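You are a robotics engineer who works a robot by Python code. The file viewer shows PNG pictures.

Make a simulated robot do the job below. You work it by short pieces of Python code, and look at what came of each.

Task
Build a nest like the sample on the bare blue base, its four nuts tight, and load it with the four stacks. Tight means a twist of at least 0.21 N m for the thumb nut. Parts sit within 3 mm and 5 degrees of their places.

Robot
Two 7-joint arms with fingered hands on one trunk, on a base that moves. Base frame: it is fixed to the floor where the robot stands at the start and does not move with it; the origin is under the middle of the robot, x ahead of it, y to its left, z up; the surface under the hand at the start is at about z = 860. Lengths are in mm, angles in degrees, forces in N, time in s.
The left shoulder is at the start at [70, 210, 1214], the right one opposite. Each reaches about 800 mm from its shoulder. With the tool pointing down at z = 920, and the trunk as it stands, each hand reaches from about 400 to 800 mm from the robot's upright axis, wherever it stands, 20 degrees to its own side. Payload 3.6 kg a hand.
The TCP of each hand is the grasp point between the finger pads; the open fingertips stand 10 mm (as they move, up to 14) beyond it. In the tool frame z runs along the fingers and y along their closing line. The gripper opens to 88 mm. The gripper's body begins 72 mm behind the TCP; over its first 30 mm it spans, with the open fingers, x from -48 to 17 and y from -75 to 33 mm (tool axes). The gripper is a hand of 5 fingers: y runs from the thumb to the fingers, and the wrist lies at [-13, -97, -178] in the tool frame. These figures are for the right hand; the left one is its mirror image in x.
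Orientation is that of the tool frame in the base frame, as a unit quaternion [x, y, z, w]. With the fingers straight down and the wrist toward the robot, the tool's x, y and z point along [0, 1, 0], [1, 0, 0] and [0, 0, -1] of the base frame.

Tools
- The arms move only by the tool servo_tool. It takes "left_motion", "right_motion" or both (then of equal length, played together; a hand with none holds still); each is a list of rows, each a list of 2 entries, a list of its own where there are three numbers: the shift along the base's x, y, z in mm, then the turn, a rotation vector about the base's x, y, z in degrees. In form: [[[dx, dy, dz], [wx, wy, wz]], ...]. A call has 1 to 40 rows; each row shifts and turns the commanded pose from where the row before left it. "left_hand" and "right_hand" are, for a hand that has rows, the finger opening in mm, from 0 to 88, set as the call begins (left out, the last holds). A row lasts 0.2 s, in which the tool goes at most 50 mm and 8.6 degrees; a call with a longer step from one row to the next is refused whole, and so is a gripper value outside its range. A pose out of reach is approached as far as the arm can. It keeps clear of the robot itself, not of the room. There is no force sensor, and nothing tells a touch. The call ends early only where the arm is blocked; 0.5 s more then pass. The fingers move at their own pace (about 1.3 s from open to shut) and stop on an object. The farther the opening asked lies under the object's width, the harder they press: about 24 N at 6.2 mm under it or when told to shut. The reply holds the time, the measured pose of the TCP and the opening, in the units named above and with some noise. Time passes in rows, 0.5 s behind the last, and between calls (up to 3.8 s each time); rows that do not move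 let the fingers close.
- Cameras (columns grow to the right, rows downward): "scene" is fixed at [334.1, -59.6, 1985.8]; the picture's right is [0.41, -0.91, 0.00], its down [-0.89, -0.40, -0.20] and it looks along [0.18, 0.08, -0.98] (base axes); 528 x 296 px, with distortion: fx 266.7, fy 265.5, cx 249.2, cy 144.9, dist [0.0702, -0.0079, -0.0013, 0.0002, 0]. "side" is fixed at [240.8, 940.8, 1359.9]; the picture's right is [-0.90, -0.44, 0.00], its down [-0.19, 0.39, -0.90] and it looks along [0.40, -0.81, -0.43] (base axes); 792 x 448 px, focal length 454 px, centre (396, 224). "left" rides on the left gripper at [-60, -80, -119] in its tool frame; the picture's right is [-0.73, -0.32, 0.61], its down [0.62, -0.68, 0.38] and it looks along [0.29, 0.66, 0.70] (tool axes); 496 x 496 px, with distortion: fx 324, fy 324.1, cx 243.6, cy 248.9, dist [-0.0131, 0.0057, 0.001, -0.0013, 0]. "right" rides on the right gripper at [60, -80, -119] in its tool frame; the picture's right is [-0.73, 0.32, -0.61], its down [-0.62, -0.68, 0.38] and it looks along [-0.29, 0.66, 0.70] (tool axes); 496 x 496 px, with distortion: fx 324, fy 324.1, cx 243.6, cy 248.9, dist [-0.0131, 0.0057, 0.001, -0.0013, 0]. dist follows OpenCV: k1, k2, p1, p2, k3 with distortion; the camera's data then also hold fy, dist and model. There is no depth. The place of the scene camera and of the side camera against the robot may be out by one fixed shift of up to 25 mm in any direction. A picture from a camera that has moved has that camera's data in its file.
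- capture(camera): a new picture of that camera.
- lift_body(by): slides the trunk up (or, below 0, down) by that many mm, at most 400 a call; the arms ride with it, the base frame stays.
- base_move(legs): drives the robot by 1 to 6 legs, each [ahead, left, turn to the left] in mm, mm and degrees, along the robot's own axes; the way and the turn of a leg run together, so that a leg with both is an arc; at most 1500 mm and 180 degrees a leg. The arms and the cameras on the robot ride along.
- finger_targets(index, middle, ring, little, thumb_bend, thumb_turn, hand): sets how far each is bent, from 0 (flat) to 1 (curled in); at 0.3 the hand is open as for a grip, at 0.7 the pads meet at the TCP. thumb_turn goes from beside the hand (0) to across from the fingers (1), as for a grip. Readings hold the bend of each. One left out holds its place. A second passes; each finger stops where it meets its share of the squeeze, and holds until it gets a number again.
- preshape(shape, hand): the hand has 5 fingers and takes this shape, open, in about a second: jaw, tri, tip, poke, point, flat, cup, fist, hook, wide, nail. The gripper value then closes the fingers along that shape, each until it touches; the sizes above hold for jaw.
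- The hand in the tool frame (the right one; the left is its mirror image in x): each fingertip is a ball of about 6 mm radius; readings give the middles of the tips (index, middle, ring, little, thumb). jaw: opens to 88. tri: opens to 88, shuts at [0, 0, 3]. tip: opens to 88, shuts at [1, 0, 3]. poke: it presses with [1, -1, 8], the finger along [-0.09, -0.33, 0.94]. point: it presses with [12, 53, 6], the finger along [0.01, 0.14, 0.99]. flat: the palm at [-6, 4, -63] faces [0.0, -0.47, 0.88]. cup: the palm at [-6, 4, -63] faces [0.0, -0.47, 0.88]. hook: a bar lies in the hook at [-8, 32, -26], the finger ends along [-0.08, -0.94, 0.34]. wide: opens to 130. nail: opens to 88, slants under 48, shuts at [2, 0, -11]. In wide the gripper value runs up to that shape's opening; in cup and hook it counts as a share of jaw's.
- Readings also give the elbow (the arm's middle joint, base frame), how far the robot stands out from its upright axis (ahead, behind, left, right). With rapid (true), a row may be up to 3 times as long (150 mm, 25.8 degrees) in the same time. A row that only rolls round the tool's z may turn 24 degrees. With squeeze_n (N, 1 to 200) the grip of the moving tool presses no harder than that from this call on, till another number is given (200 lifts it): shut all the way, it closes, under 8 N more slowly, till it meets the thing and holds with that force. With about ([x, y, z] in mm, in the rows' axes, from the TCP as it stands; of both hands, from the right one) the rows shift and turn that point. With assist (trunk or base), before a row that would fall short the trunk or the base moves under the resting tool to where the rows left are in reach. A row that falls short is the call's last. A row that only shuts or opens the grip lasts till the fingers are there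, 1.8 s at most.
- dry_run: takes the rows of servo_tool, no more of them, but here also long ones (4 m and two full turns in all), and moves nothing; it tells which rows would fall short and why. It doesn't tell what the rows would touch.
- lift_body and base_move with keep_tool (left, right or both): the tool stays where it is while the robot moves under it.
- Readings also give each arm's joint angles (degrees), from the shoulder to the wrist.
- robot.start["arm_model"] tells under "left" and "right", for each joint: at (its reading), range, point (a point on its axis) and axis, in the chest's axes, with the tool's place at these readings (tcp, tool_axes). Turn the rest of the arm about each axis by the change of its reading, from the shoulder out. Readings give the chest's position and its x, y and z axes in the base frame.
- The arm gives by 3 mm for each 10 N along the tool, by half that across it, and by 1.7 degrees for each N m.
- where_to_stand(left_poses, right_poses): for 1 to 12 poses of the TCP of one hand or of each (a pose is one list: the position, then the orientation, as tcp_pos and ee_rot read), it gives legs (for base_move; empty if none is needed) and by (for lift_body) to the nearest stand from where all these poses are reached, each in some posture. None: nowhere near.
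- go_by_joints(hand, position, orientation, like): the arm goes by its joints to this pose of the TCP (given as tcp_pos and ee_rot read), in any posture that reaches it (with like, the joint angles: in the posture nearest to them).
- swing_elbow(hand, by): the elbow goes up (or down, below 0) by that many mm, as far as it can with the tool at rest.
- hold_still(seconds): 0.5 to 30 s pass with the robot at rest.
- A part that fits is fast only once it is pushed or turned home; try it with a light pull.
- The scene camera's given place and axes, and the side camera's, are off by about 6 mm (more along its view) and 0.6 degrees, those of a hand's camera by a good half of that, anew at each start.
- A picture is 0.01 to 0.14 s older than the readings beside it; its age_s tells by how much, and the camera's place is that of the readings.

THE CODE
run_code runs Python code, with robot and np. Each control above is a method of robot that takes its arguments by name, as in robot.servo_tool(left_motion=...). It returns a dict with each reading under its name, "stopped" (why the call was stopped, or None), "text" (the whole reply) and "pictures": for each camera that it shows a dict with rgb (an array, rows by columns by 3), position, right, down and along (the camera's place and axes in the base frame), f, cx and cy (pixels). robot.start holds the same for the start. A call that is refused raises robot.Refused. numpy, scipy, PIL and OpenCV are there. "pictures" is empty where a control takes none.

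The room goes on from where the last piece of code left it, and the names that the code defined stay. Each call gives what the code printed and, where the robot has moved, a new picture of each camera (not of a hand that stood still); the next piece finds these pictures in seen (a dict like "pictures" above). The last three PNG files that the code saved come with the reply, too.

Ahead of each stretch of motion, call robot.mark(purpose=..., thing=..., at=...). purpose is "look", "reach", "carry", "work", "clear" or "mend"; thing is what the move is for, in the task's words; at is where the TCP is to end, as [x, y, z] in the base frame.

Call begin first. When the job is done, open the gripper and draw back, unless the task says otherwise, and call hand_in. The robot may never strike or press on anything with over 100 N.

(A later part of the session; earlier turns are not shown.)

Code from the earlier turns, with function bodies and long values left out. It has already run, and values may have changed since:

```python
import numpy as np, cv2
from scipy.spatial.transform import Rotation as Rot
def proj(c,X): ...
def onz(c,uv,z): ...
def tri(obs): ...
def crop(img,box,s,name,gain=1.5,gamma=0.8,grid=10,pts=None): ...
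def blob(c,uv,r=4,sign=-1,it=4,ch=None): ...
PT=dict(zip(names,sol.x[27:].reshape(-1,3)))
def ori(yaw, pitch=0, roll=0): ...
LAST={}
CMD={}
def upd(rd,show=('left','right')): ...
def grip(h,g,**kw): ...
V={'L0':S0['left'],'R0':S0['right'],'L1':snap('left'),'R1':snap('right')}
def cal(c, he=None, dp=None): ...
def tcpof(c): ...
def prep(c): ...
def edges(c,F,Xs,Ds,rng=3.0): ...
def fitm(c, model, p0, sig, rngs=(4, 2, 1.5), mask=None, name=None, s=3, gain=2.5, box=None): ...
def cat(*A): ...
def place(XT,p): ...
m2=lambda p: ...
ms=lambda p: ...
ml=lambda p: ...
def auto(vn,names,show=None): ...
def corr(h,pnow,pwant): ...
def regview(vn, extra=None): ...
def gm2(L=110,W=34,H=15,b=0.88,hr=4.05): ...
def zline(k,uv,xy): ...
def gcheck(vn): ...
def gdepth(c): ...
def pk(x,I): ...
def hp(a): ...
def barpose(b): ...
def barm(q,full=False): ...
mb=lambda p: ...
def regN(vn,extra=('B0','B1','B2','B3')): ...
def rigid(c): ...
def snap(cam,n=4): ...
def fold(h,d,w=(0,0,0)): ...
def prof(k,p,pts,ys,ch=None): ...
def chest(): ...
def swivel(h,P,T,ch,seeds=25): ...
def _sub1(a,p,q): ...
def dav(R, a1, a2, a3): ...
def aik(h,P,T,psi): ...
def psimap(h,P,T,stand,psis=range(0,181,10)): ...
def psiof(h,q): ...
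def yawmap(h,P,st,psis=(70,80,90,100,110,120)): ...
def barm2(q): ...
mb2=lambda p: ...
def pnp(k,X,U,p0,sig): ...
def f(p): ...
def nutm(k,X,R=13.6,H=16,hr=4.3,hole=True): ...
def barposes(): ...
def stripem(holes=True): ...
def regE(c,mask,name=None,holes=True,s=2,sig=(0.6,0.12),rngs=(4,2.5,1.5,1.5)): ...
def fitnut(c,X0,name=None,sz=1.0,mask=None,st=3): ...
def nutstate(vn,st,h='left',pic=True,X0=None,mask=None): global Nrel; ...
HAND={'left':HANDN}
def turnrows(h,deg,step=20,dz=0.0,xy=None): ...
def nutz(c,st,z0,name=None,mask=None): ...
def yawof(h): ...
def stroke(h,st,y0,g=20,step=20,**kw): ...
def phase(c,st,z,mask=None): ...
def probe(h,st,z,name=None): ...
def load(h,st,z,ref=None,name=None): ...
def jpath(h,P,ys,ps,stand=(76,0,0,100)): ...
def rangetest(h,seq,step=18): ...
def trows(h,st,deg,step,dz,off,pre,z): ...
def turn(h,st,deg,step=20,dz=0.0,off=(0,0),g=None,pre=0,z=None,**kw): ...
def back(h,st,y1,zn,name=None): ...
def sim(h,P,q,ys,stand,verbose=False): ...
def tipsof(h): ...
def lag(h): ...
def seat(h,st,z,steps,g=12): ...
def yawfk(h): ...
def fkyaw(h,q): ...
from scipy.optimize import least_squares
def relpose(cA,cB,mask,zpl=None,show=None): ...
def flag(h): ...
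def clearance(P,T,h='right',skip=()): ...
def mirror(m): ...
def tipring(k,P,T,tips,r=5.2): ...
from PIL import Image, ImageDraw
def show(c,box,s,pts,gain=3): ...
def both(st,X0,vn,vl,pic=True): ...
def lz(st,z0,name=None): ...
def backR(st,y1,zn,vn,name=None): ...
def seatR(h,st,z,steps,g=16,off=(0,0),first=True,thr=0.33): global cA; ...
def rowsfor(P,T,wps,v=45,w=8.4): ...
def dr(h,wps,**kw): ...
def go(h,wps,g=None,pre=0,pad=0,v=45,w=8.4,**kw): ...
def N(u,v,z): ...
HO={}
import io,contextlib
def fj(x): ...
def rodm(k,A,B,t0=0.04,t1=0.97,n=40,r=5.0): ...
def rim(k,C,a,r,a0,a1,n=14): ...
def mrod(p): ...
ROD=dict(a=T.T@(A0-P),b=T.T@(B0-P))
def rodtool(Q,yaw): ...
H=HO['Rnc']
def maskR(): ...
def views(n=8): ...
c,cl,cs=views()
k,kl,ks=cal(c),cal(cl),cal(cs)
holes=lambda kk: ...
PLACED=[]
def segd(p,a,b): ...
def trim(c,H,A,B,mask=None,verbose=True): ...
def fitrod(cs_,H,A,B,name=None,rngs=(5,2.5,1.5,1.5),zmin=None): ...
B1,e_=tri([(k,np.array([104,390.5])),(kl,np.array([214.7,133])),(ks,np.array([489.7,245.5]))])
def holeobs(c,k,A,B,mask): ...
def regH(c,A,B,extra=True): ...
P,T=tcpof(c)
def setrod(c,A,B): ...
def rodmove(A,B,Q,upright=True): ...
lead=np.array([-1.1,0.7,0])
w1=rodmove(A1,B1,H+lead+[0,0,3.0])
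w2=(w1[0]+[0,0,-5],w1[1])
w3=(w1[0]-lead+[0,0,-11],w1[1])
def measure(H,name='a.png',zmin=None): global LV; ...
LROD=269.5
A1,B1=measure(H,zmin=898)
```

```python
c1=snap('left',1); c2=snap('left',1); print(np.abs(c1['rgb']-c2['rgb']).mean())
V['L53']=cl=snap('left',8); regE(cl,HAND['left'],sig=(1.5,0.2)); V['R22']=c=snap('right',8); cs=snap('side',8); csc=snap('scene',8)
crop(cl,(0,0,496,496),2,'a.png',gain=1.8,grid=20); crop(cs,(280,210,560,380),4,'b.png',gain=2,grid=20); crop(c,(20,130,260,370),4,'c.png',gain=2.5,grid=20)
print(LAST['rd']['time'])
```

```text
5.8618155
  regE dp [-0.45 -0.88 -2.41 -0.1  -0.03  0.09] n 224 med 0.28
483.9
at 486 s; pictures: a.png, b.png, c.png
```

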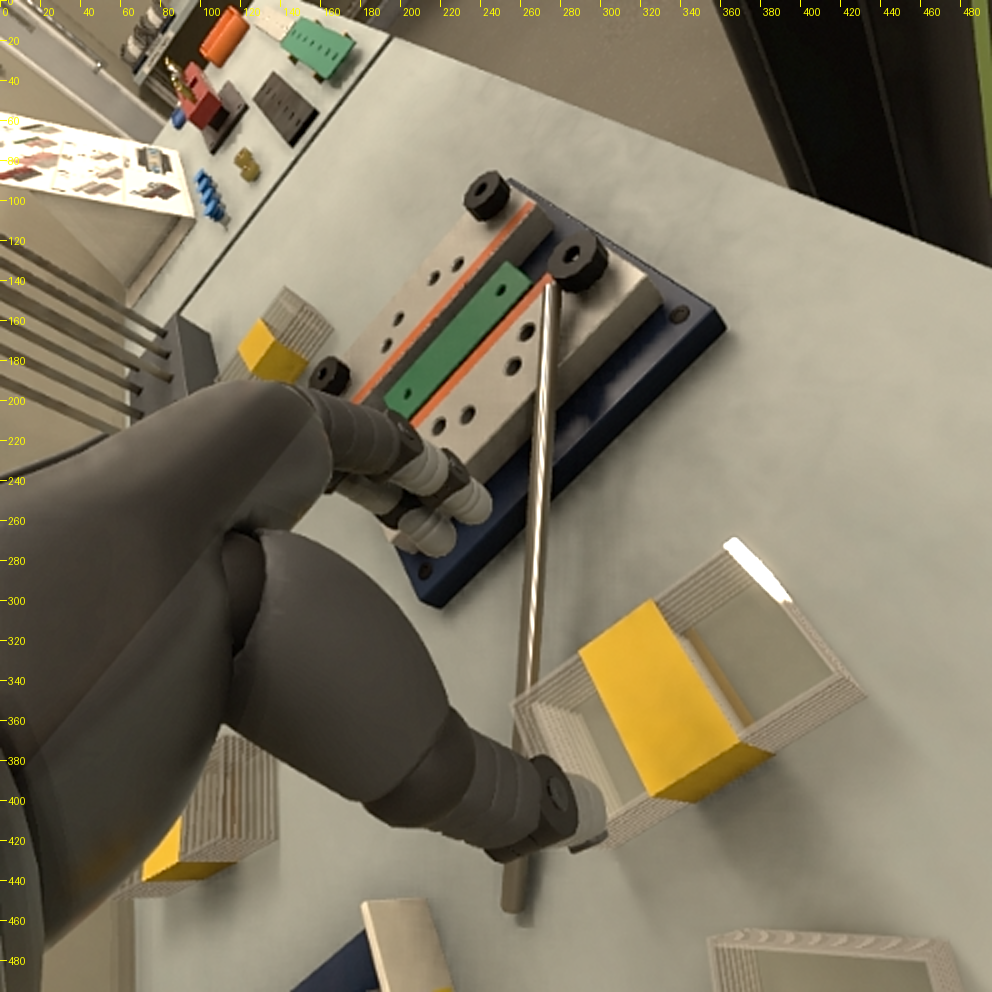

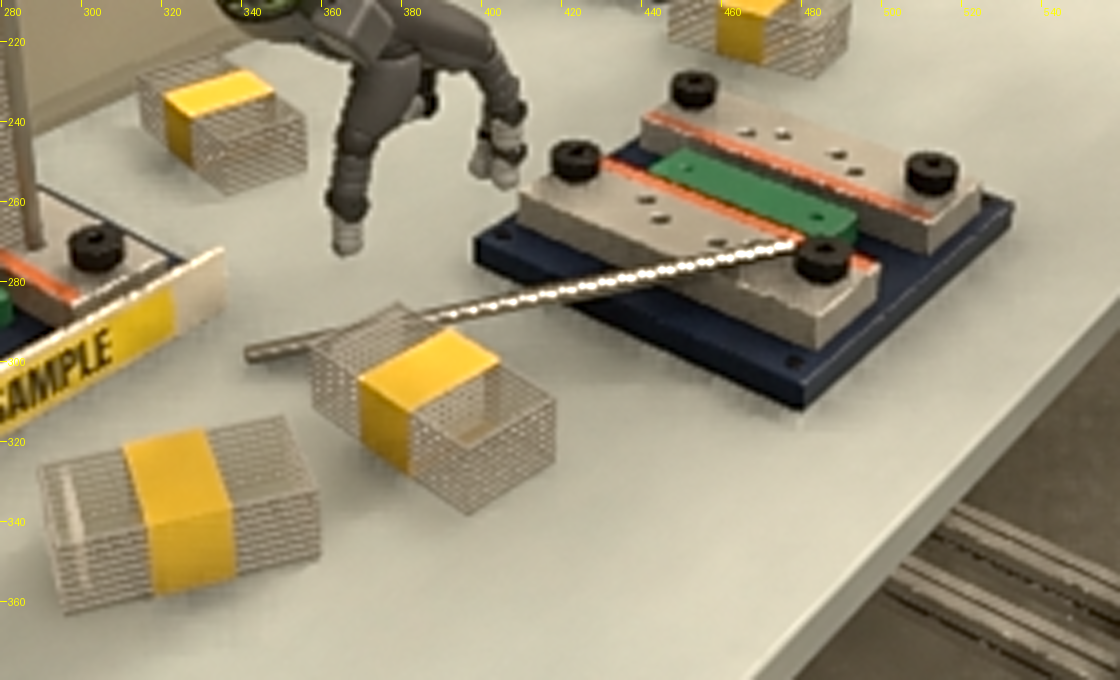

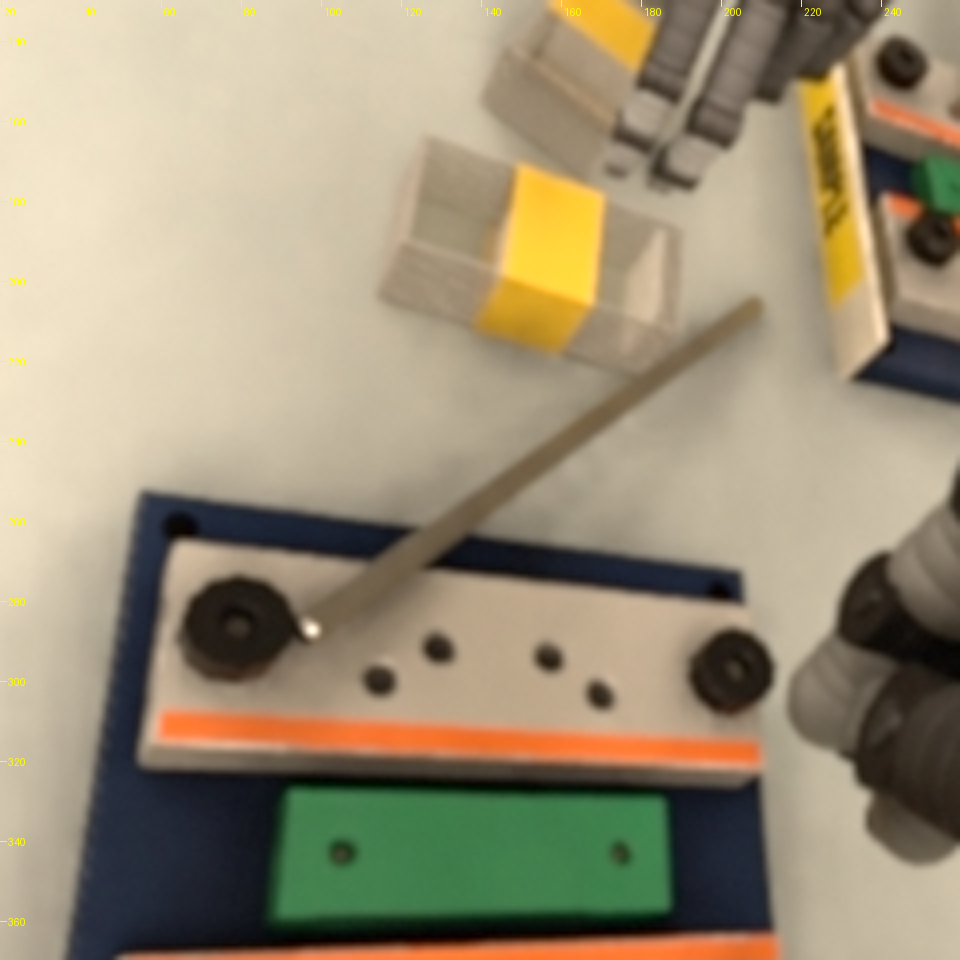

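```python
with contextlib.redirect_stdout(io.StringIO()): regE(c,HAND['right'],sig=(1.5,0.2),rngs=(3,2,1.5,1.5))
far=np.array([0,0,2000.]); regH(c,np.array([640,365,865.]),np.array([437,197,908.]))
k,kl,ks=cal(c),cal(cl),cal(cs)
Et,e1=tri([(k,np.array([209,205.5])),(kl,np.array([256.5,453])),(ks,np.array([341.5,298]))]); Eb,e2=tri([(k,np.array([97,287])),(kl,np.array([274.3,143])),(ks,np.array([478.5,271]))]); print(Et,e1,Eb,e2,np.linalg.norm(Et-Eb))
kk=[k,kl,ks]; Fs=[prep(x) for x in (c,cl,cs)]; p=np.r_[Et,Eb]; p0=p.copy()
for rng in (3,2,1.5):
    D=[]
    for k_,F,cc in zip(kk,Fs,(c,cl,cs)):
        X,Tn=rodm(k_,p[:3],p[3:],0.02,0.98,60,4.9); E,nr,ok=edges(k_,F,X,Tn,rng if cc['cam']!='side' else 1.2); D.append((k_,E,nr,ok))
    fq=lambda p:np.concatenate([((proj(k_,rodm(k_,p[:3],p[3:],0.02,0.98,60,4.9)[0])-E)*nr).sum(1)[ok]/0.5 for k_,E,nr,ok in D]+[np.repeat((p-p0)/1.5/2,4)])
    p=least_squares(fq,p,loss='cauchy').x
Et,Eb=p[:3],p[3:]; ax=(Et-Eb)/np.linalg.norm(Et-Eb); print(Et,Eb,np.linalg.norm(Et-Eb),'az',np.degrees(np.arctan2(ax[1],ax[0])),'el',np.degrees(np.arcsin(ax[2])))
pts=proj(kl,rodm(kl,Et,Eb,0,1,60,4.9)[0])
W_=Image.new('RGB',(1200,800)); W_.paste(show(cl,(236,425,276,465),10,[],gain=2),(0,0)); W_.paste(show(cl,(255,128,295,168),10,[],gain=2),(400,0)); W_.paste(show(V['L52'],(195,110,235,150),10,[],gain=2),(800,0))
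W_.paste(show(c,(185,190,225,230),10,[],gain=2.5),(0,400)); W_.paste(show(c,(80,265,120,305),10,[],gain=2.5),(400,400)); W_.paste(show(cl,(200,280,400,480),2,pts,gain=2),(800,400)); W_.save('a.png')
```

```text
regH [ 0.18 -1.76 -1.04 -0.    0.02 -0.08] 11 rms [0.48 0.34]
[657.48 338.46 865.27] [0.6413791648162713, 1.8215560501863146, 0.21765985103233007] [435.04 197.78 910.3 ] [1.6236045657670861, 1.0319325527441119, 1.2171654490409591] 267.0191682257659
[657.52 338.03 863.91] [434.9  197.76 909.49] 267.0436720786224 az 32.213904935042855 el -9.827475792449752
at 486 s; pictures: a.png
```

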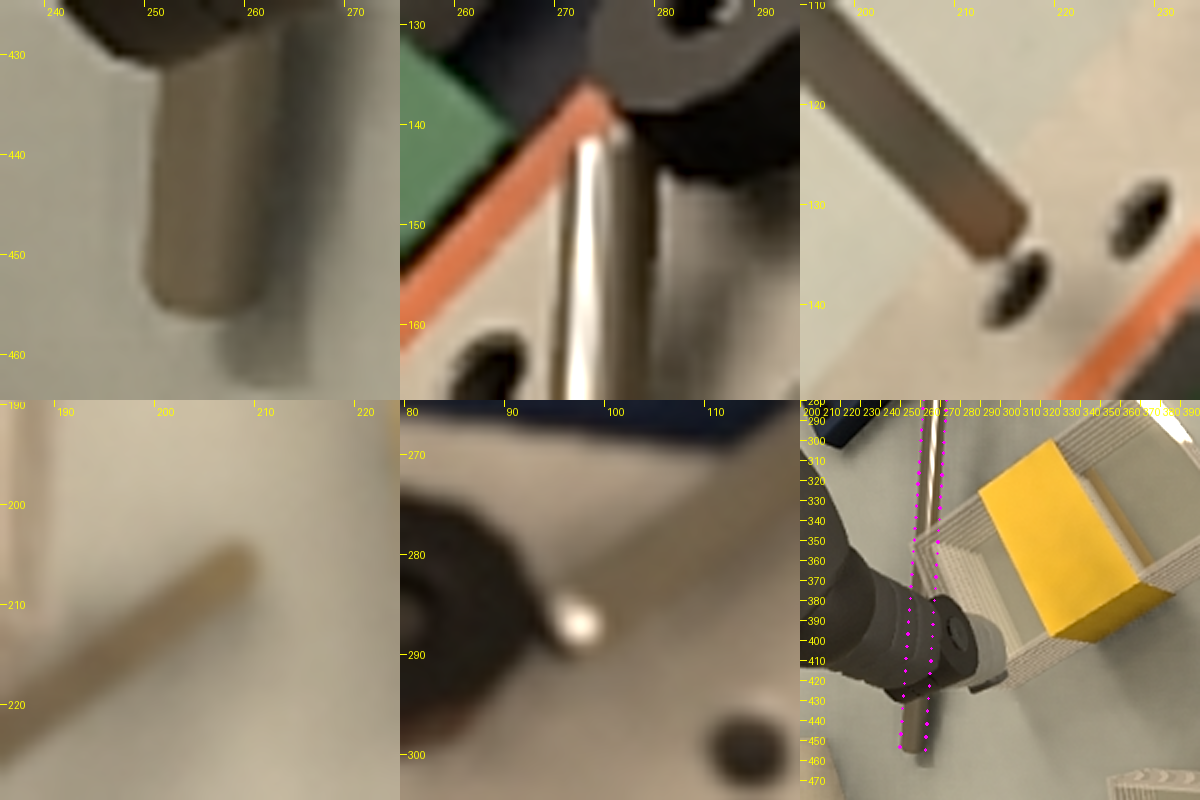

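```python
stn=(79,2,0,185)
def aor(az,tilt):
    a=np.radians(az); T0=ori(az-90); return Rot.from_rotvec(np.radians(tilt)*np.array([np.sin(a),-np.cos(a),0])).as_matrix()@T0
print(aor(32,25)[:,2])
G=np.array([645.4,330.4,867.2])
for t in (0,10,20,25,30): print(t,psimap('left',G+[0,0,3],aor(32.2,t),stn))
for nm,P in (('Lnc up',np.r_[HO['Lnc'][:2],1160]),('Lnc low',np.r_[HO['Lnc'][:2],1130]),('Rnc up',np.r_[HO['Rnc'][:2],1160])):
    print(nm,'yaw -230..90'); yawmap('left',P,stn,psis=(90,105,120))
C=np.array([446,204.6,900.])
for el,az,t in ((0,32,22),(20,32,18),(40,30,12),(55,22,7),(70,10,3),(85,0,0)):
    P=C+253*np.array([np.cos(np.radians(el))*np.cos(np.radians(az)),np.cos(np.radians(el))*np.sin(np.radians(az)),np.sin(np.radians(el))]); print(el,P.round(),psimap('left',P,aor(az,t),stn))
```

```text
[ 0.36  0.22 -0.91]
0                    
10 ------++++----+-333
20 -------+++---+--333
25 +------+++--++++333
30 ++----++++-+++--333
Lnc up yaw -230..90
     psi 90 6666666666----++++++4444666666666
     psi 105 66666666-----+++++++4444466666666
     psi 120 666666---+++FFFFFFFF4444446666666
Lnc low yaw -230..90
     psi 90 6666666666----+++++++444666666666
     psi 105 66666666-----++++++++444466666666
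     psi 120 666666---++++FFFFFFFF444446666666
Rnc up yaw -230..90
     psi 90 666666666---++++++444466666666666
     psi 105 6666666----+++++++444446666666666
     psi 120 66666---++++++++++444444666666666
0 [661. 339. 900.] --------++---+-3333
20 [648. 331. 987.] ----------+++-33111
40 [ 614.  302. 1063.] 6666-----++++311222
55 [ 581.  259. 1107.] 66666-----+++FFF222
70 [ 531.  220. 1138.] 666666----++FFFF222
85 [ 468.  205. 1152.] 6666666---++FFFF223
at 486 s; pictures: none, as the robot has not moved
```

```python
robot.mark(purpose='reach',thing='second rod',at=[689.7,-187,1118])
rd=robot.preshape(shape='tip',hand='right'); upd(rd,['right']); print(rd['right_fingertips'])
c=snap('right',2); fold('right',tcpof(c)[0]-CMD['right'][0]); P0=CMD['right'][0]
tF=np.array([689.8,-186.6])
rd=go('right',[(P0+[20,-22,22],ori(45),1),(np.r_[tF-[14,-15],1166],ori(45)),(np.r_[tF,1152],ori(45),2)],g=30); print(rd['right_fingertips'],rd['right_joint angles'])
robot.mark(purpose='mend',thing='fallen rod',at=[645,330,870])
rd=robot.preshape(shape='tip',hand='left'); upd(rd,['left'])
cl=snap('left',2); fold('left',tcpof(cl)[0]-CMD['left'][0])
TG=aor(32.2,20); ZT=TG[:,2]; PG=G-TG@np.array([-1,0,2.6]); print(PG)
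wp=[(np.array([615,335,960.]),aor(5,12)),(PG+[0,0,42],TG)]
print(dr('left',wp+[(PG,TG,3)]))
```

```text
t=486.4 right pos [ 432.4   92.1 1144.6] ypr [45.11  1.67  5.28] gap 77.8 err [ 1.2 -0.6 -0.2] rot [-0.18 -0.03  0.16]
[[0.9, 47.8, 2.1], [-8.0, -4.1, -37.8], [-20.9, -6.8, -47.9], [-30.3, -5.8, -54.8], [-0.1, -46.5, 1.9]]
t=490.4 right pos [ 690.  -188.5 1151. ] ypr [45.18 -0.    0.  ] gap 29.4 err [ 0.2 -1.9 -1. ] rot [0.   0.   0.18]
[[-0.3, 21.5, 2.8], [-7.4, -3.1, -39.7], [-20.7, -6.1, -46.6], [-32.1, -6.6, -51.9], [0.1, -21.6, 2.8]] [94.8, 44.6, -110.7, 82.0, 105.2, -36.9, -14.9]
t=491.3 left pos [555.3 351.8 984.1] ypr [-110.04    0.36   -0.05] gap 83.7 err [ 3.3  0.8 -0.9] rot [-0.32  0.17 -0.04]
[645.44 330.43 869.99]
(11, 'every row is in reach')
at 491 s; pictures: scene, right, left, side
```

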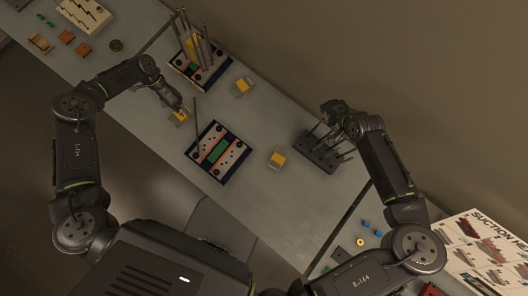

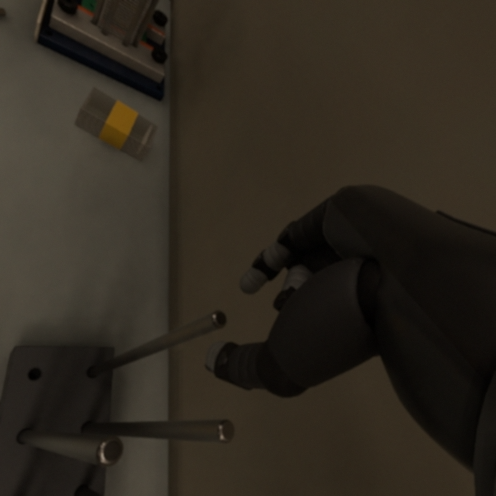

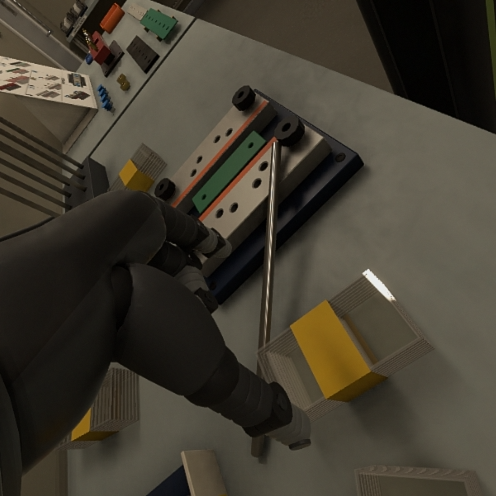

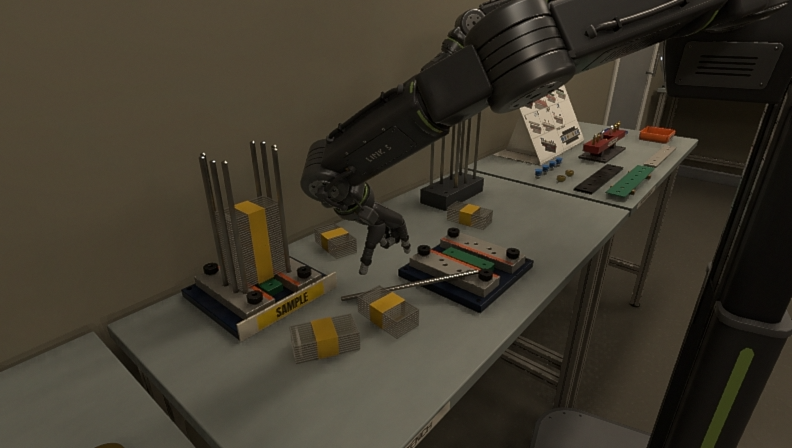

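```python
PG=G-TG@np.array([0,0,2.6]); wp=[(np.array([615,335,960.]),aor(5,12)),(PG+[0,0,42],TG)]
rd=go('left',wp,g=30); print(rd['left_fingertips'],rd['left_joint angles'])
V['L54']=cl=snap('left',8); kl=cal(cl); cs=snap('side',8); ks=cal(cs); P,T=tcpof(cl)
Et2=Et+ax*1.4
show(cl,(150,220,400,470),4,list(proj(kl,rodm(kl,Et2,Eb,0,0.5,40,4.9)[0]))+list(proj(kl,rim(kl,Et2,ax,4.9,0,360,20)[0]))+tipring(kl,P,T,cl['tips'][[0,4]],5.8),gain=2).save('a.png')
```

```text
t=493.5 left pos [644.  331.5 912.6] ypr [-57.66   0.19  20.09] gap 29.5 err [-0.6  1.6  1. ] rot [-0.11 -0.17  0.07]
[[-0.4, 21.2, 2.6], [6.6, -3.2, -40.2], [21.6, -5.9, -46.3], [29.8, -6.4, -52.1], [0.0, -22.5, 3.0]] [59.3, 49.7, -103.0, 63.9, 138.4, -12.9, -94.0]
at 493 s; pictures: scene, left, side, a.png
```

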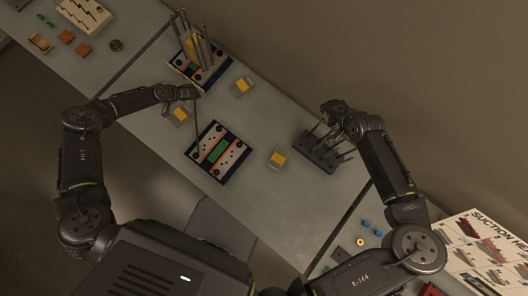

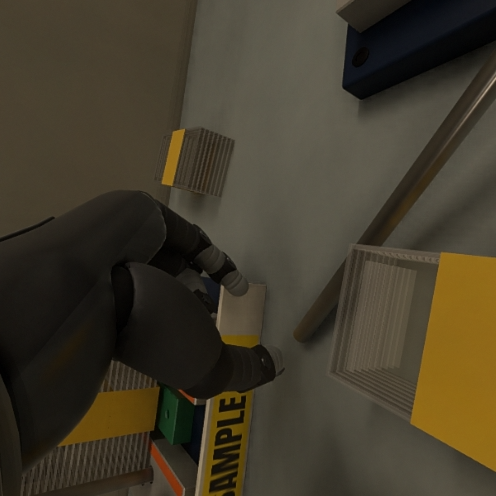

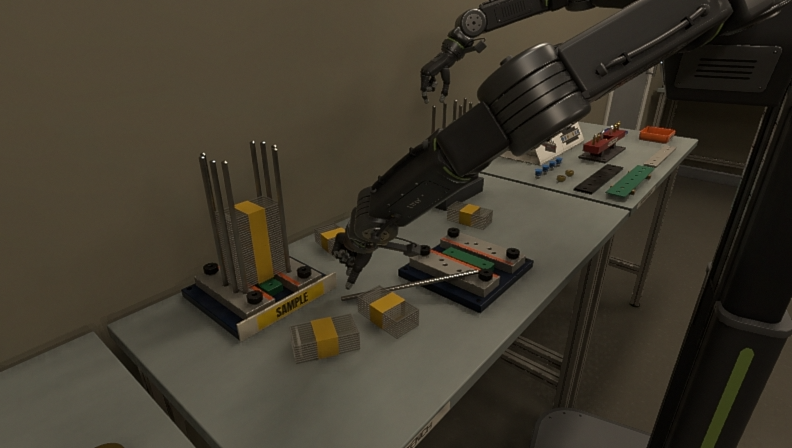

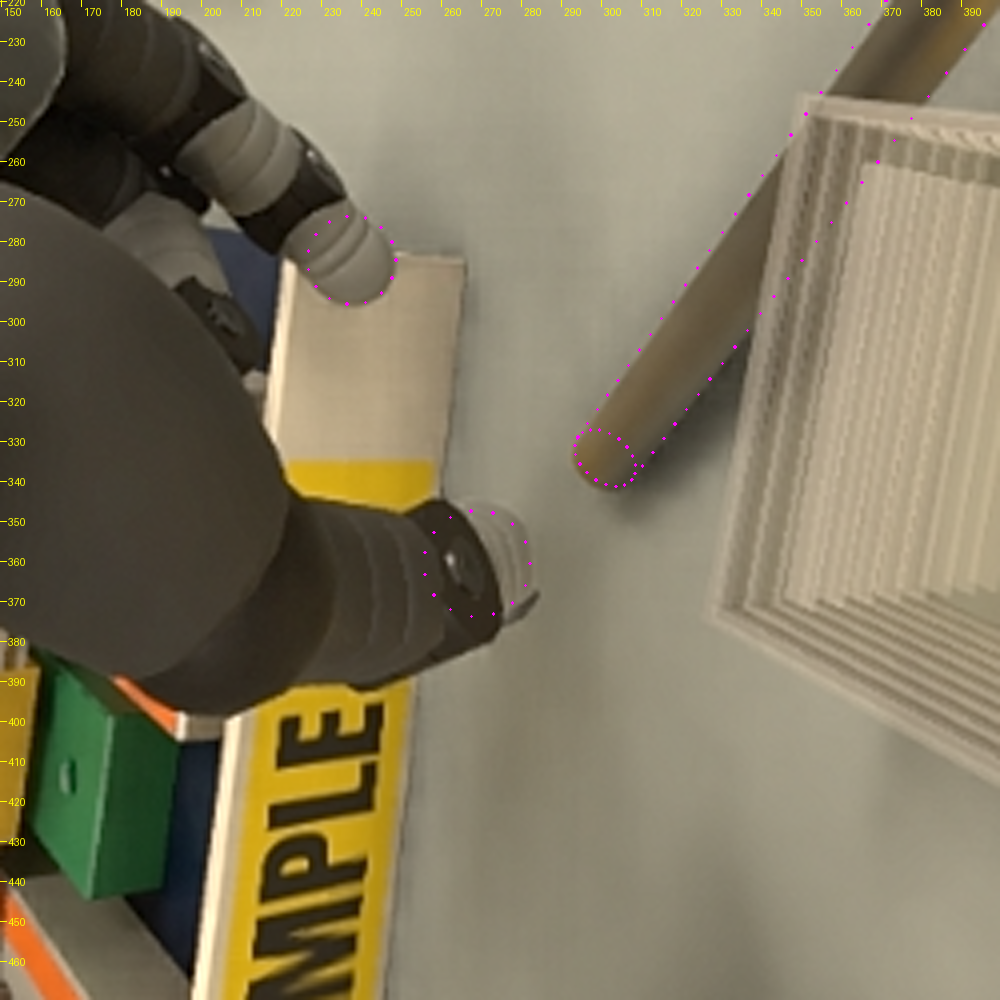

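```python
for u in ((349.5,244),(327,372),(438,253),(411,423)): print(onz(kl,np.array(u,float),895))
c1_=onz(kl,np.array((349.5,244.)),895); c2_=onz(kl,np.array((327,372.)),895); t_=(c2_-c1_)/np.linalg.norm(c2_-c1_); n_=np.array([t_[1],-t_[0],0])
# thumb chain from the two views
show(cs,(310,200,430,310),8,tipring(ks,P,T,cl['tips'][[0,4]],5.8)+[proj(ks,P+T@np.array(q)) for q in [(0,-30,-8),(0,-36,-22),(0,-40,-36),(0,-42,-50),(0,-42,-70)]],gain=3).save('a.png')
show(cl,(100,220,350,470),4,[proj(kl,P+T@np.array(q)) for q in [(0,-30,-8),(0,-36,-22),(0,-40,-36),(0,-42,-50),(0,-42,-70)]],gain=3).save('b.png')
for t in (20,14,10):
    Tg=aor(32.2,t); Pg=G-Tg@np.array([0,0,2.6]); print(t,dr('left',[(Pg+[0,0,15],Tg,2),(Pg,Tg,2)]))
    for q in [(0,-30,-8),(0,-36,-22),(0,-40,-36),(0,-42,-50),(0,-42,-70)]:
        w=Pg+Tg@np.array(q); print('    ',q,'out of face',round((w-c1_)@n_,1),'along',round((w-c1_)@t_,1),'over top',round(w[2]-895,1))
```

```text
[594.77 305.25 895.  ]
[613.22 355.81 895.  ]
[561.6  317.31 895.  ]
[579.77 369.72 895.  ]
20 (4, 'every row is in reach')
     (0, -30, -8) out of face 13.0 along 56.5 over top -17.8
     (0, -36, -22) out of face 5.3 along 56.4 over top -4.7
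     (0, -40, -36) out of face -0.8 along 55.0 over top 8.5
     (0, -42, -50) out of face -5.3 along 52.5 over top 21.6
     (0, -42, -70) out of face -9.5 along 47.1 over top 40.4
14 (4, 'every row is in reach')
     (0, -30, -8) out of face 13.7 along 57.3 over top -17.5
     (0, -36, -22) out of face 6.8 along 58.3 over top -3.9
     (0, -40, -36) out of face 1.6 along 58.1 over top 9.7
     (0, -42, -50) out of face -2.1 along 56.6 over top 23.2
     (0, -42, -70) out of face -5.0 along 52.8 over top 42.6
10 (4, 'every row is in reach')
     (0, -30, -8) out of face 14.1 along 57.9 over top -17.4
     (0, -36, -22) out of face 7.9 along 59.6 over top -3.6
     (0, -40, -36) out of face 3.2 along 60.2 over top 10.2
     (0, -42, -50) out of face 0.1 along 59.5 over top 24.0
     (0, -42, -70) out of face -2.0 along 56.7 over top 43.7
at 493 s; pictures: scene, side, a.png, b.png
```

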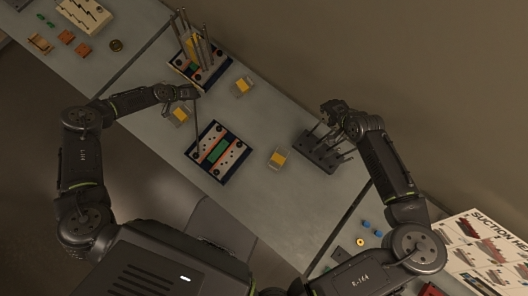

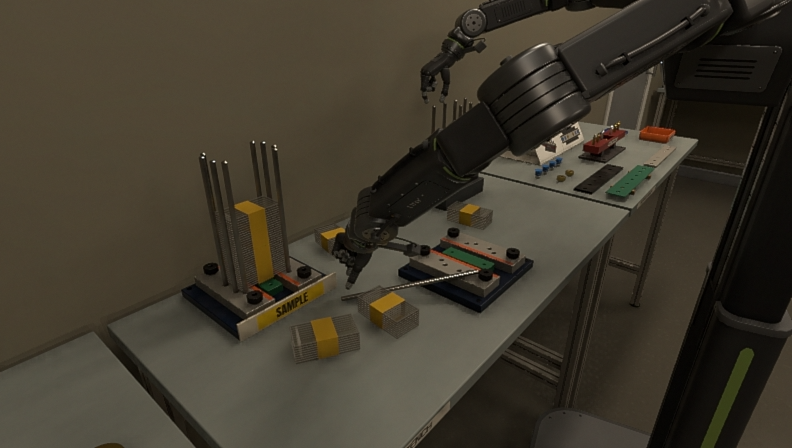

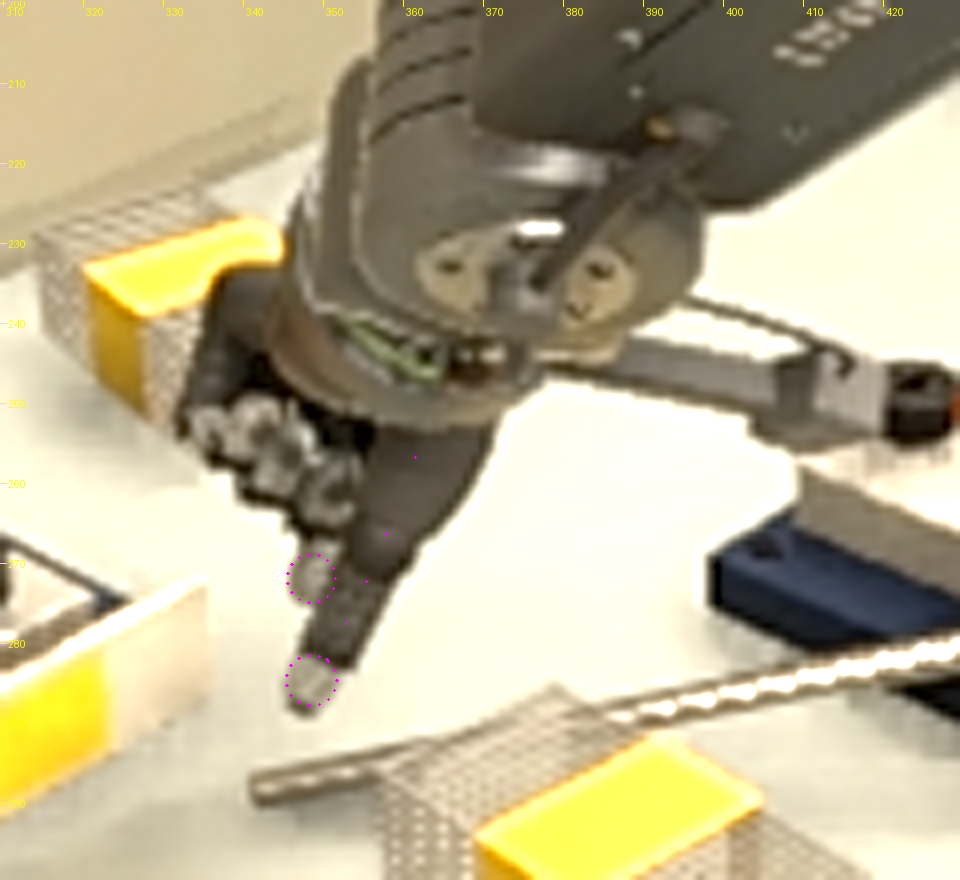

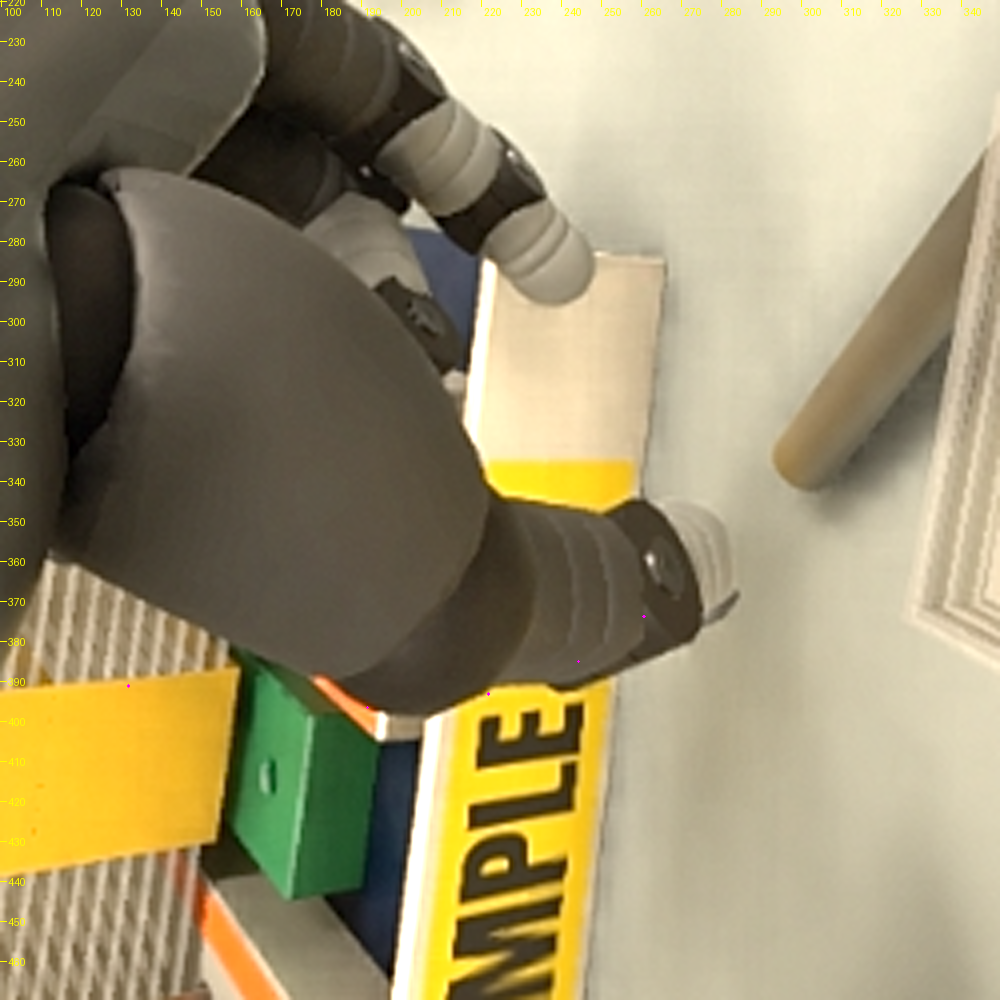

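```python
print(P-CMD['left'][0]); fold('left',P-CMD['left'][0])
G=Et2-ax*17; print(G); G[2]=866.8
TG=aor(32.2,10); PG=G-TG@np.array([0,0,2.8])
rd=go('left',[(PG+[0,0,26],aor(32.2,14),1),(PG+[0,0,10],TG,1),(PG,TG,2)],g=22,pre=1)
V['L55']=cl=snap('left',8); kl=cal(cl); P,T=tcpof(cl); print(P-PG,cl['tips'][[0,4]].tolist())
show(cl,(190,220,350,380),6,list(proj(kl,rodm(kl,Et2,Eb,0,0.3,40,4.9)[0]))+tipring(kl,P,T,cl['tips'][[0,4]],5.8),gain=2.6).save('a.png')
```

```text
[-1.34  1.5   1.57]
[644.51 329.83 866.58]
t=495.3 left pos [645.3 329.3 870.9] ypr [-57.69   0.26   9.96] gap 18.7 err [ 1.2 -0.3  1.3] rot [-0.24 -0.1   0.06]
[1.81 0.94 1.74] [[0.0, 16.3, 4.3], [0.1, -17.4, 2.7]]
at 495 s; pictures: scene, left, side, a.png
```

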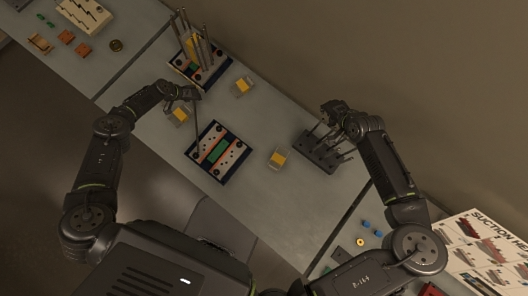

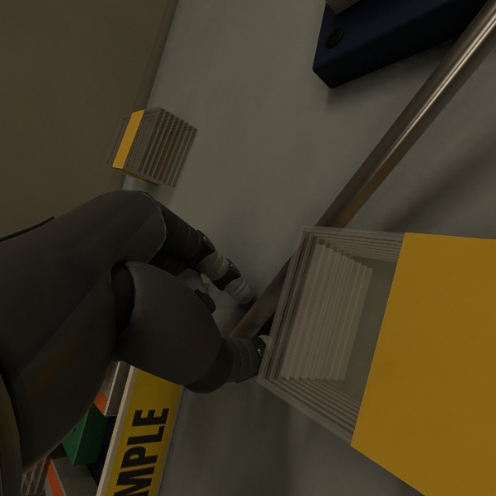

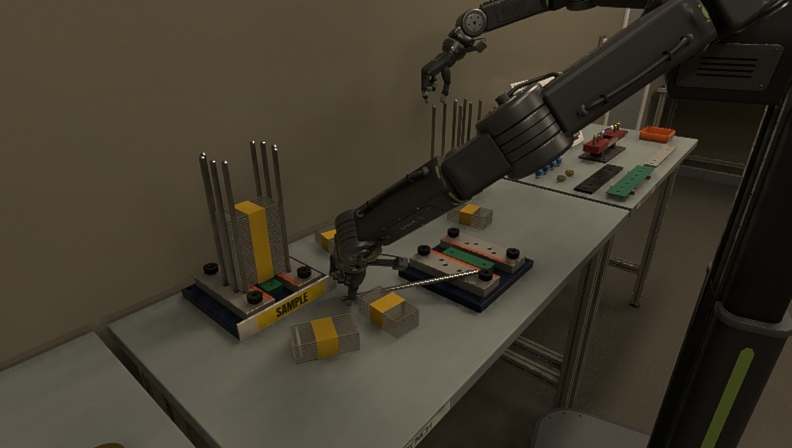

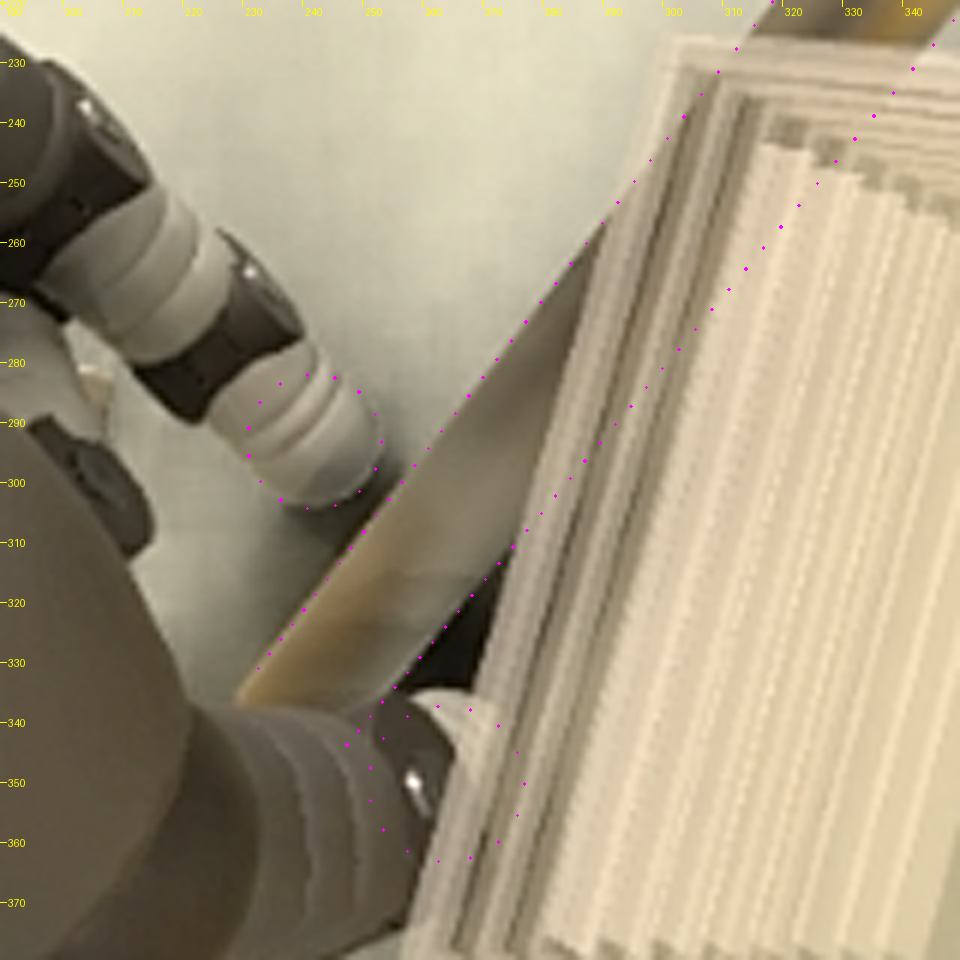

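```python
fold('left',[1.8,0.9,1.3])
go('left',[(PG,TG,1)])
rd=grip('left',2,squeeze_n=14)
V['L56']=cl=snap('left',4); print(tcpof(cl)[0]-PG)
RG=252.5
def arcp(el,az,t,Cxy,dR=0):
    e_,a_=np.radians(el),np.radians(az); Tt=aor(az,t); Gp=np.r_[Cxy,897.8+4.6*np.cos(e_)]+(RG+dR)*np.array([np.cos(e_)*np.cos(a_),np.cos(e_)*np.sin(a_),np.sin(e_)]); return (Gp-Tt@np.array([0,0,2.8]),Tt,1)
C0=np.array([434.2,197.3]); C1=np.array([447.,204.]); 
A_=[(PG+[0.5,0.3,5],TG,1),(PG+[2,1.2,16],TG,1)]+[arcp(el,32.2,10,C0+(C1-C0)*np.clip(el/45,0,1)) for el in (-1,4,9.5,15,20.5,25)]
B_=[arcp(el,az,t,C0+(C1-C0)*np.clip(el/45,0,1),dR) for el,az,t,dR in ((29,32,10,0),(35,31,10,0),(41,29,9,0),(47,26,8,0),(53,22,7,0.5),(59,17,6,1),(65,11,5,1.5),(70,5,4,1.5),(75,-1,3,1.5),(80,-6,2,2),(84,-10,1,3.5),(87,-12,0,7),(89,-12,0,12))]
print([w[0].round().tolist() for w in A_+B_]); print(dr('left',A_+B_))
print(dr('left',A_+B_+[(np.r_[HO['Rfc'][:2],1163],ori(-102)),(np.r_[HO['Rfc'][:2],1130],ori(-102),3)]))
```

```text
t=496.1 left pos [646.  329.9 871.2] ypr [-57.71   0.1   10.24] gap 21.6 err [1.9 0.3 1.6] rot [ 0.05 -0.26  0.08]
t=496.9 left pos [644.2 326.3 871.1] ypr [-57.78   0.5   10.01] gap 7.9 err [ 0.1 -3.3  1.5] rot [-0.41 -0.27 -0.07]
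 tips [[-0.1, 14.0, 4.3], [6.6, -3.2, -40.2], [21.6, -5.9, -46.3], [29.8, -6.4, -52.1], [1.5, -11.3, 3.3]]
[ 1.46 -3.04  2.17]
[[645.0, 330.0, 875.0], [646.0, 331.0, 886.0], [647.0, 332.0, 901.0], [648.0, 332.0, 923.0], [647.0, 331.0, 947.0], [644.0, 329.0, 970.0], [640.0, 326.0, 993.0], [635.0, 323.0, 1011.0], [629.0, 318.0, 1027.0], [621.0, 309.0, 1049.0], [612.0, 296.0, 1070.0], [601.0, 279.0, 1088.0], [588.0, 261.0, 1105.0], [572.0, 242.0, 1120.0], [552.0, 224.0, 1133.0], [533.0, 212.0, 1141.0], [513.0, 203.0, 1147.0], [491.0, 199.0, 1152.0], [473.0, 199.0, 1156.0], [460.0, 201.0, 1160.0], [452.0, 203.0, 1165.0]]
(21, 'every row is in reach')
(28, 'every row is in reach')
at 497 s; pictures: scene, left, side
```

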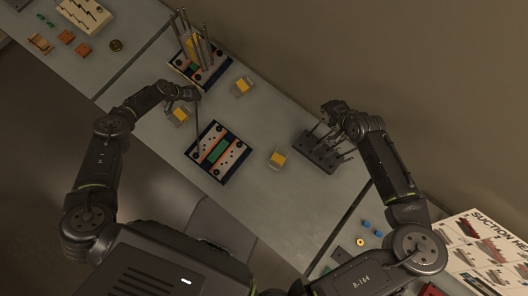

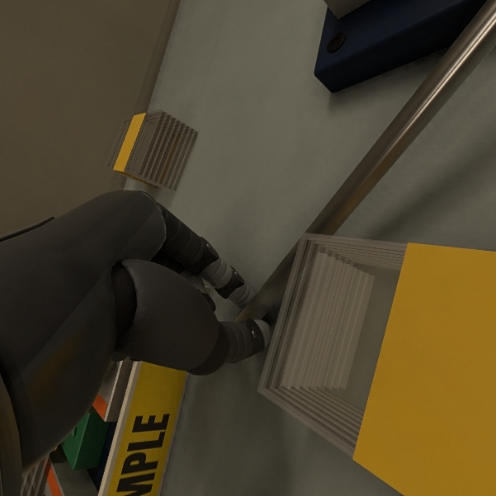

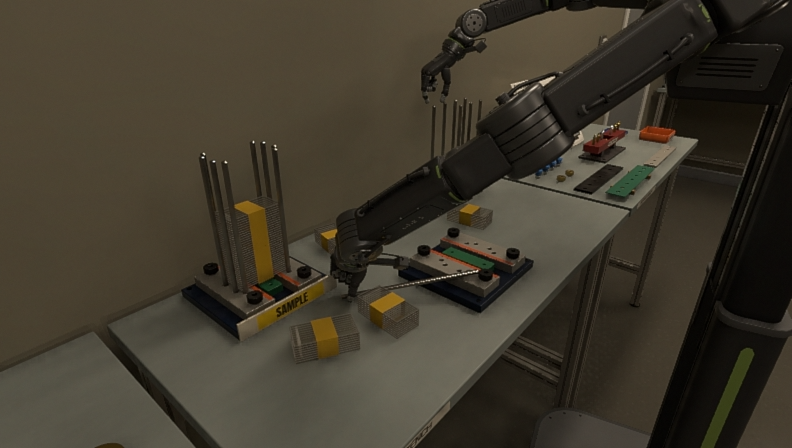

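```python
rd=go('left',[(PG+[0,0,2.0],TG,1)],pad=3); print(rd['left_fingertips'],rd['left_bend'])
V['L56']=cl=snap('left',8); kl=cal(cl); P,T=tcpof(cl); print(P-PG)
show(cl,(190,220,350,380),6,list(proj(kl,rodm(kl,Et2,Eb,0,0.3,40,4.9)[0]))+tipring(kl,P,T,cl['tips'][[0,4]],5.8),gain=2.8).save('a.png')
```

```text
t=498.5 left pos [643.5 328.7 870.4] ypr [-57.69   0.29  10.07] gap 5.2 err [-0.6 -0.9 -1.2] rot [-0.2  -0.21  0.06]
[[-2.1, 7.9, 3.4], [7.1, -2.8, -47.4], [20.4, -5.4, -54.2], [30.5, -5.4, -58.8], [-0.4, -7.4, 1.8]] [0.68, 1.0, 1.0, 1.0, 0.68, 1.0]
[-1.95 -1.42  2.07]
at 498 s; pictures: scene, side, a.png
```

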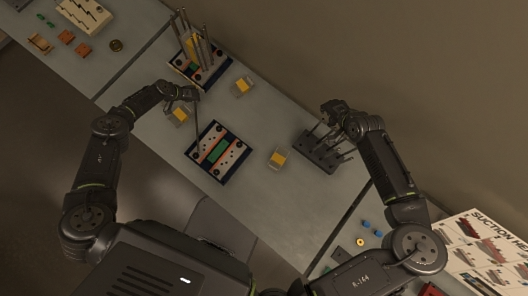

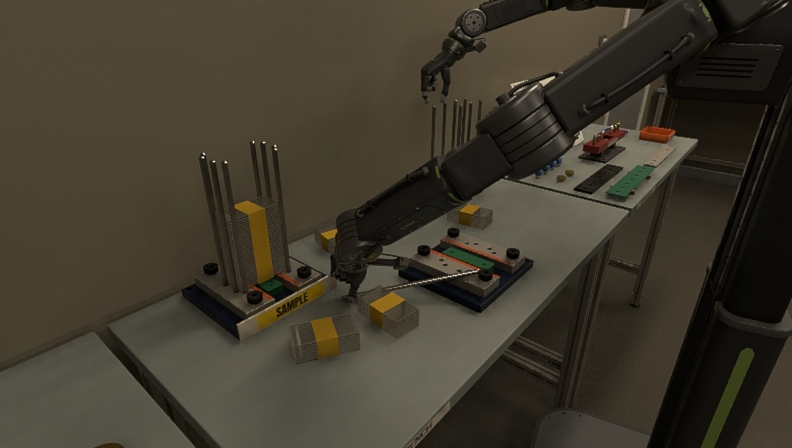

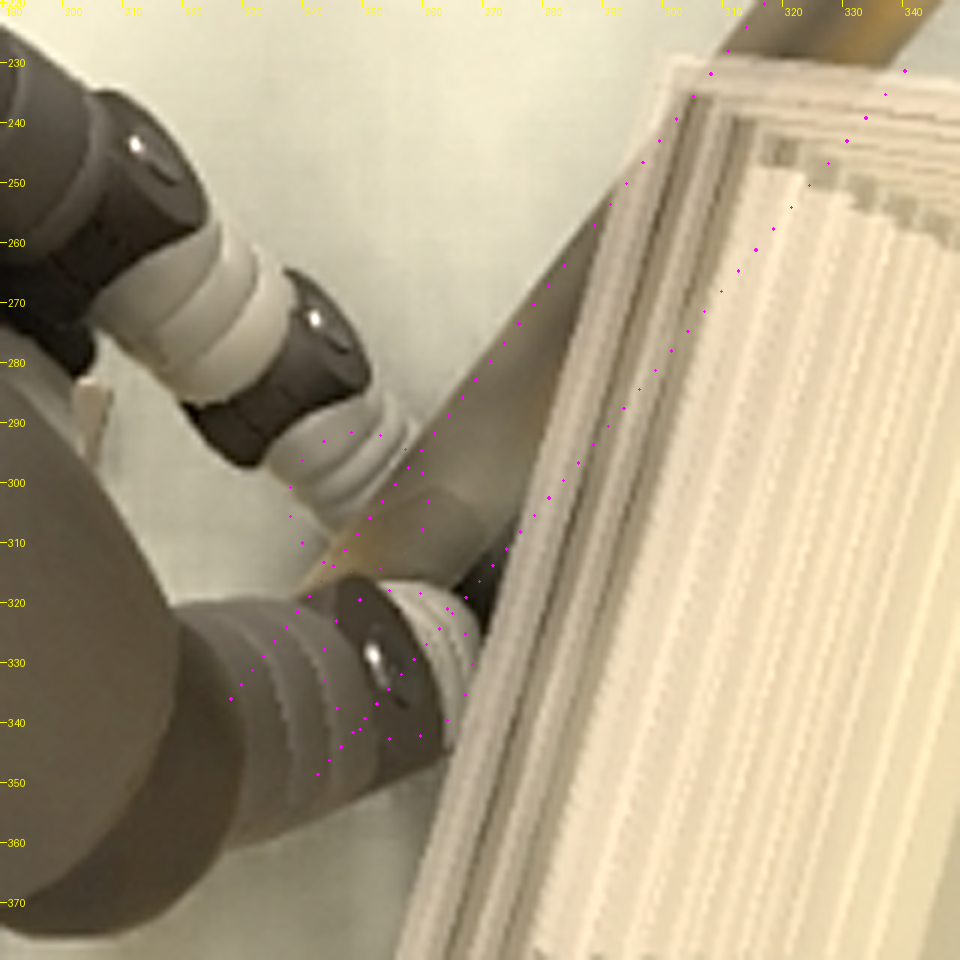

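```python
fold('left',[-1.5,-1.1,0]); RG=250.5; P0=CMD['left'][0]
A_=[(P0+[0.3,0.2,4],TG,1),(P0+[2,1.2,14],TG,1)]+[arcp(el,32.2,10,C0+(C1-C0)*np.clip(el/45,0,1)) for el in (-1,4,9.5,15,20.5,25)]
B_=[arcp(el,az,t,C0+(C1-C0)*np.clip(el/45,0,1),dR) for el,az,t,dR in ((29,32,10,0),(35,31,10,0),(41,29,9,0),(47,26,8,0),(53,22,7,0.5),(59,17,6,1),(65,11,5,1.5),(70,5,4,1.5),(75,-1,3,1.5),(80,-6,2,2),(84,-10,1,3.5),(87,-12,0,7),(89,-12,0,12))]
rd=go('left',A_); print(rd['left_fingertips'])
V['L57']=cl=snap('left',4); kl=cal(cl); P,T=tcpof(cl)
Gp=P+T@np.array([-1,0,2.6]); Cb=np.r_[C0+(C1-C0)*25/45,902]; a_=(Gp-Cb)/np.linalg.norm(Gp-Cb)
show(cl,(190,220,350,380),6,list(proj(kl,rodm(kl,Gp+a_*19,Cb,0,0.3,40,4.9)[0]))+tipring(kl,P,T,cl['tips'][[0,4]],5.8),gain=2.8).save('a.png')
```

```text
t=501.5 left pos [ 633.1  320.5 1008.8] ypr [-57.7    0.21  10.21] gap 5.3 err [ 0.1 -1.2 -1.8] rot [-0.06 -0.29  0.07]
[[-1.5, 9.1, 4.1], [6.6, -2.0, -49.1], [22.0, -4.0, -55.7], [31.3, -5.6, -59.0], [-1.1, -7.1, 2.2]]
at 502 s; pictures: scene, left, side, a.png
```

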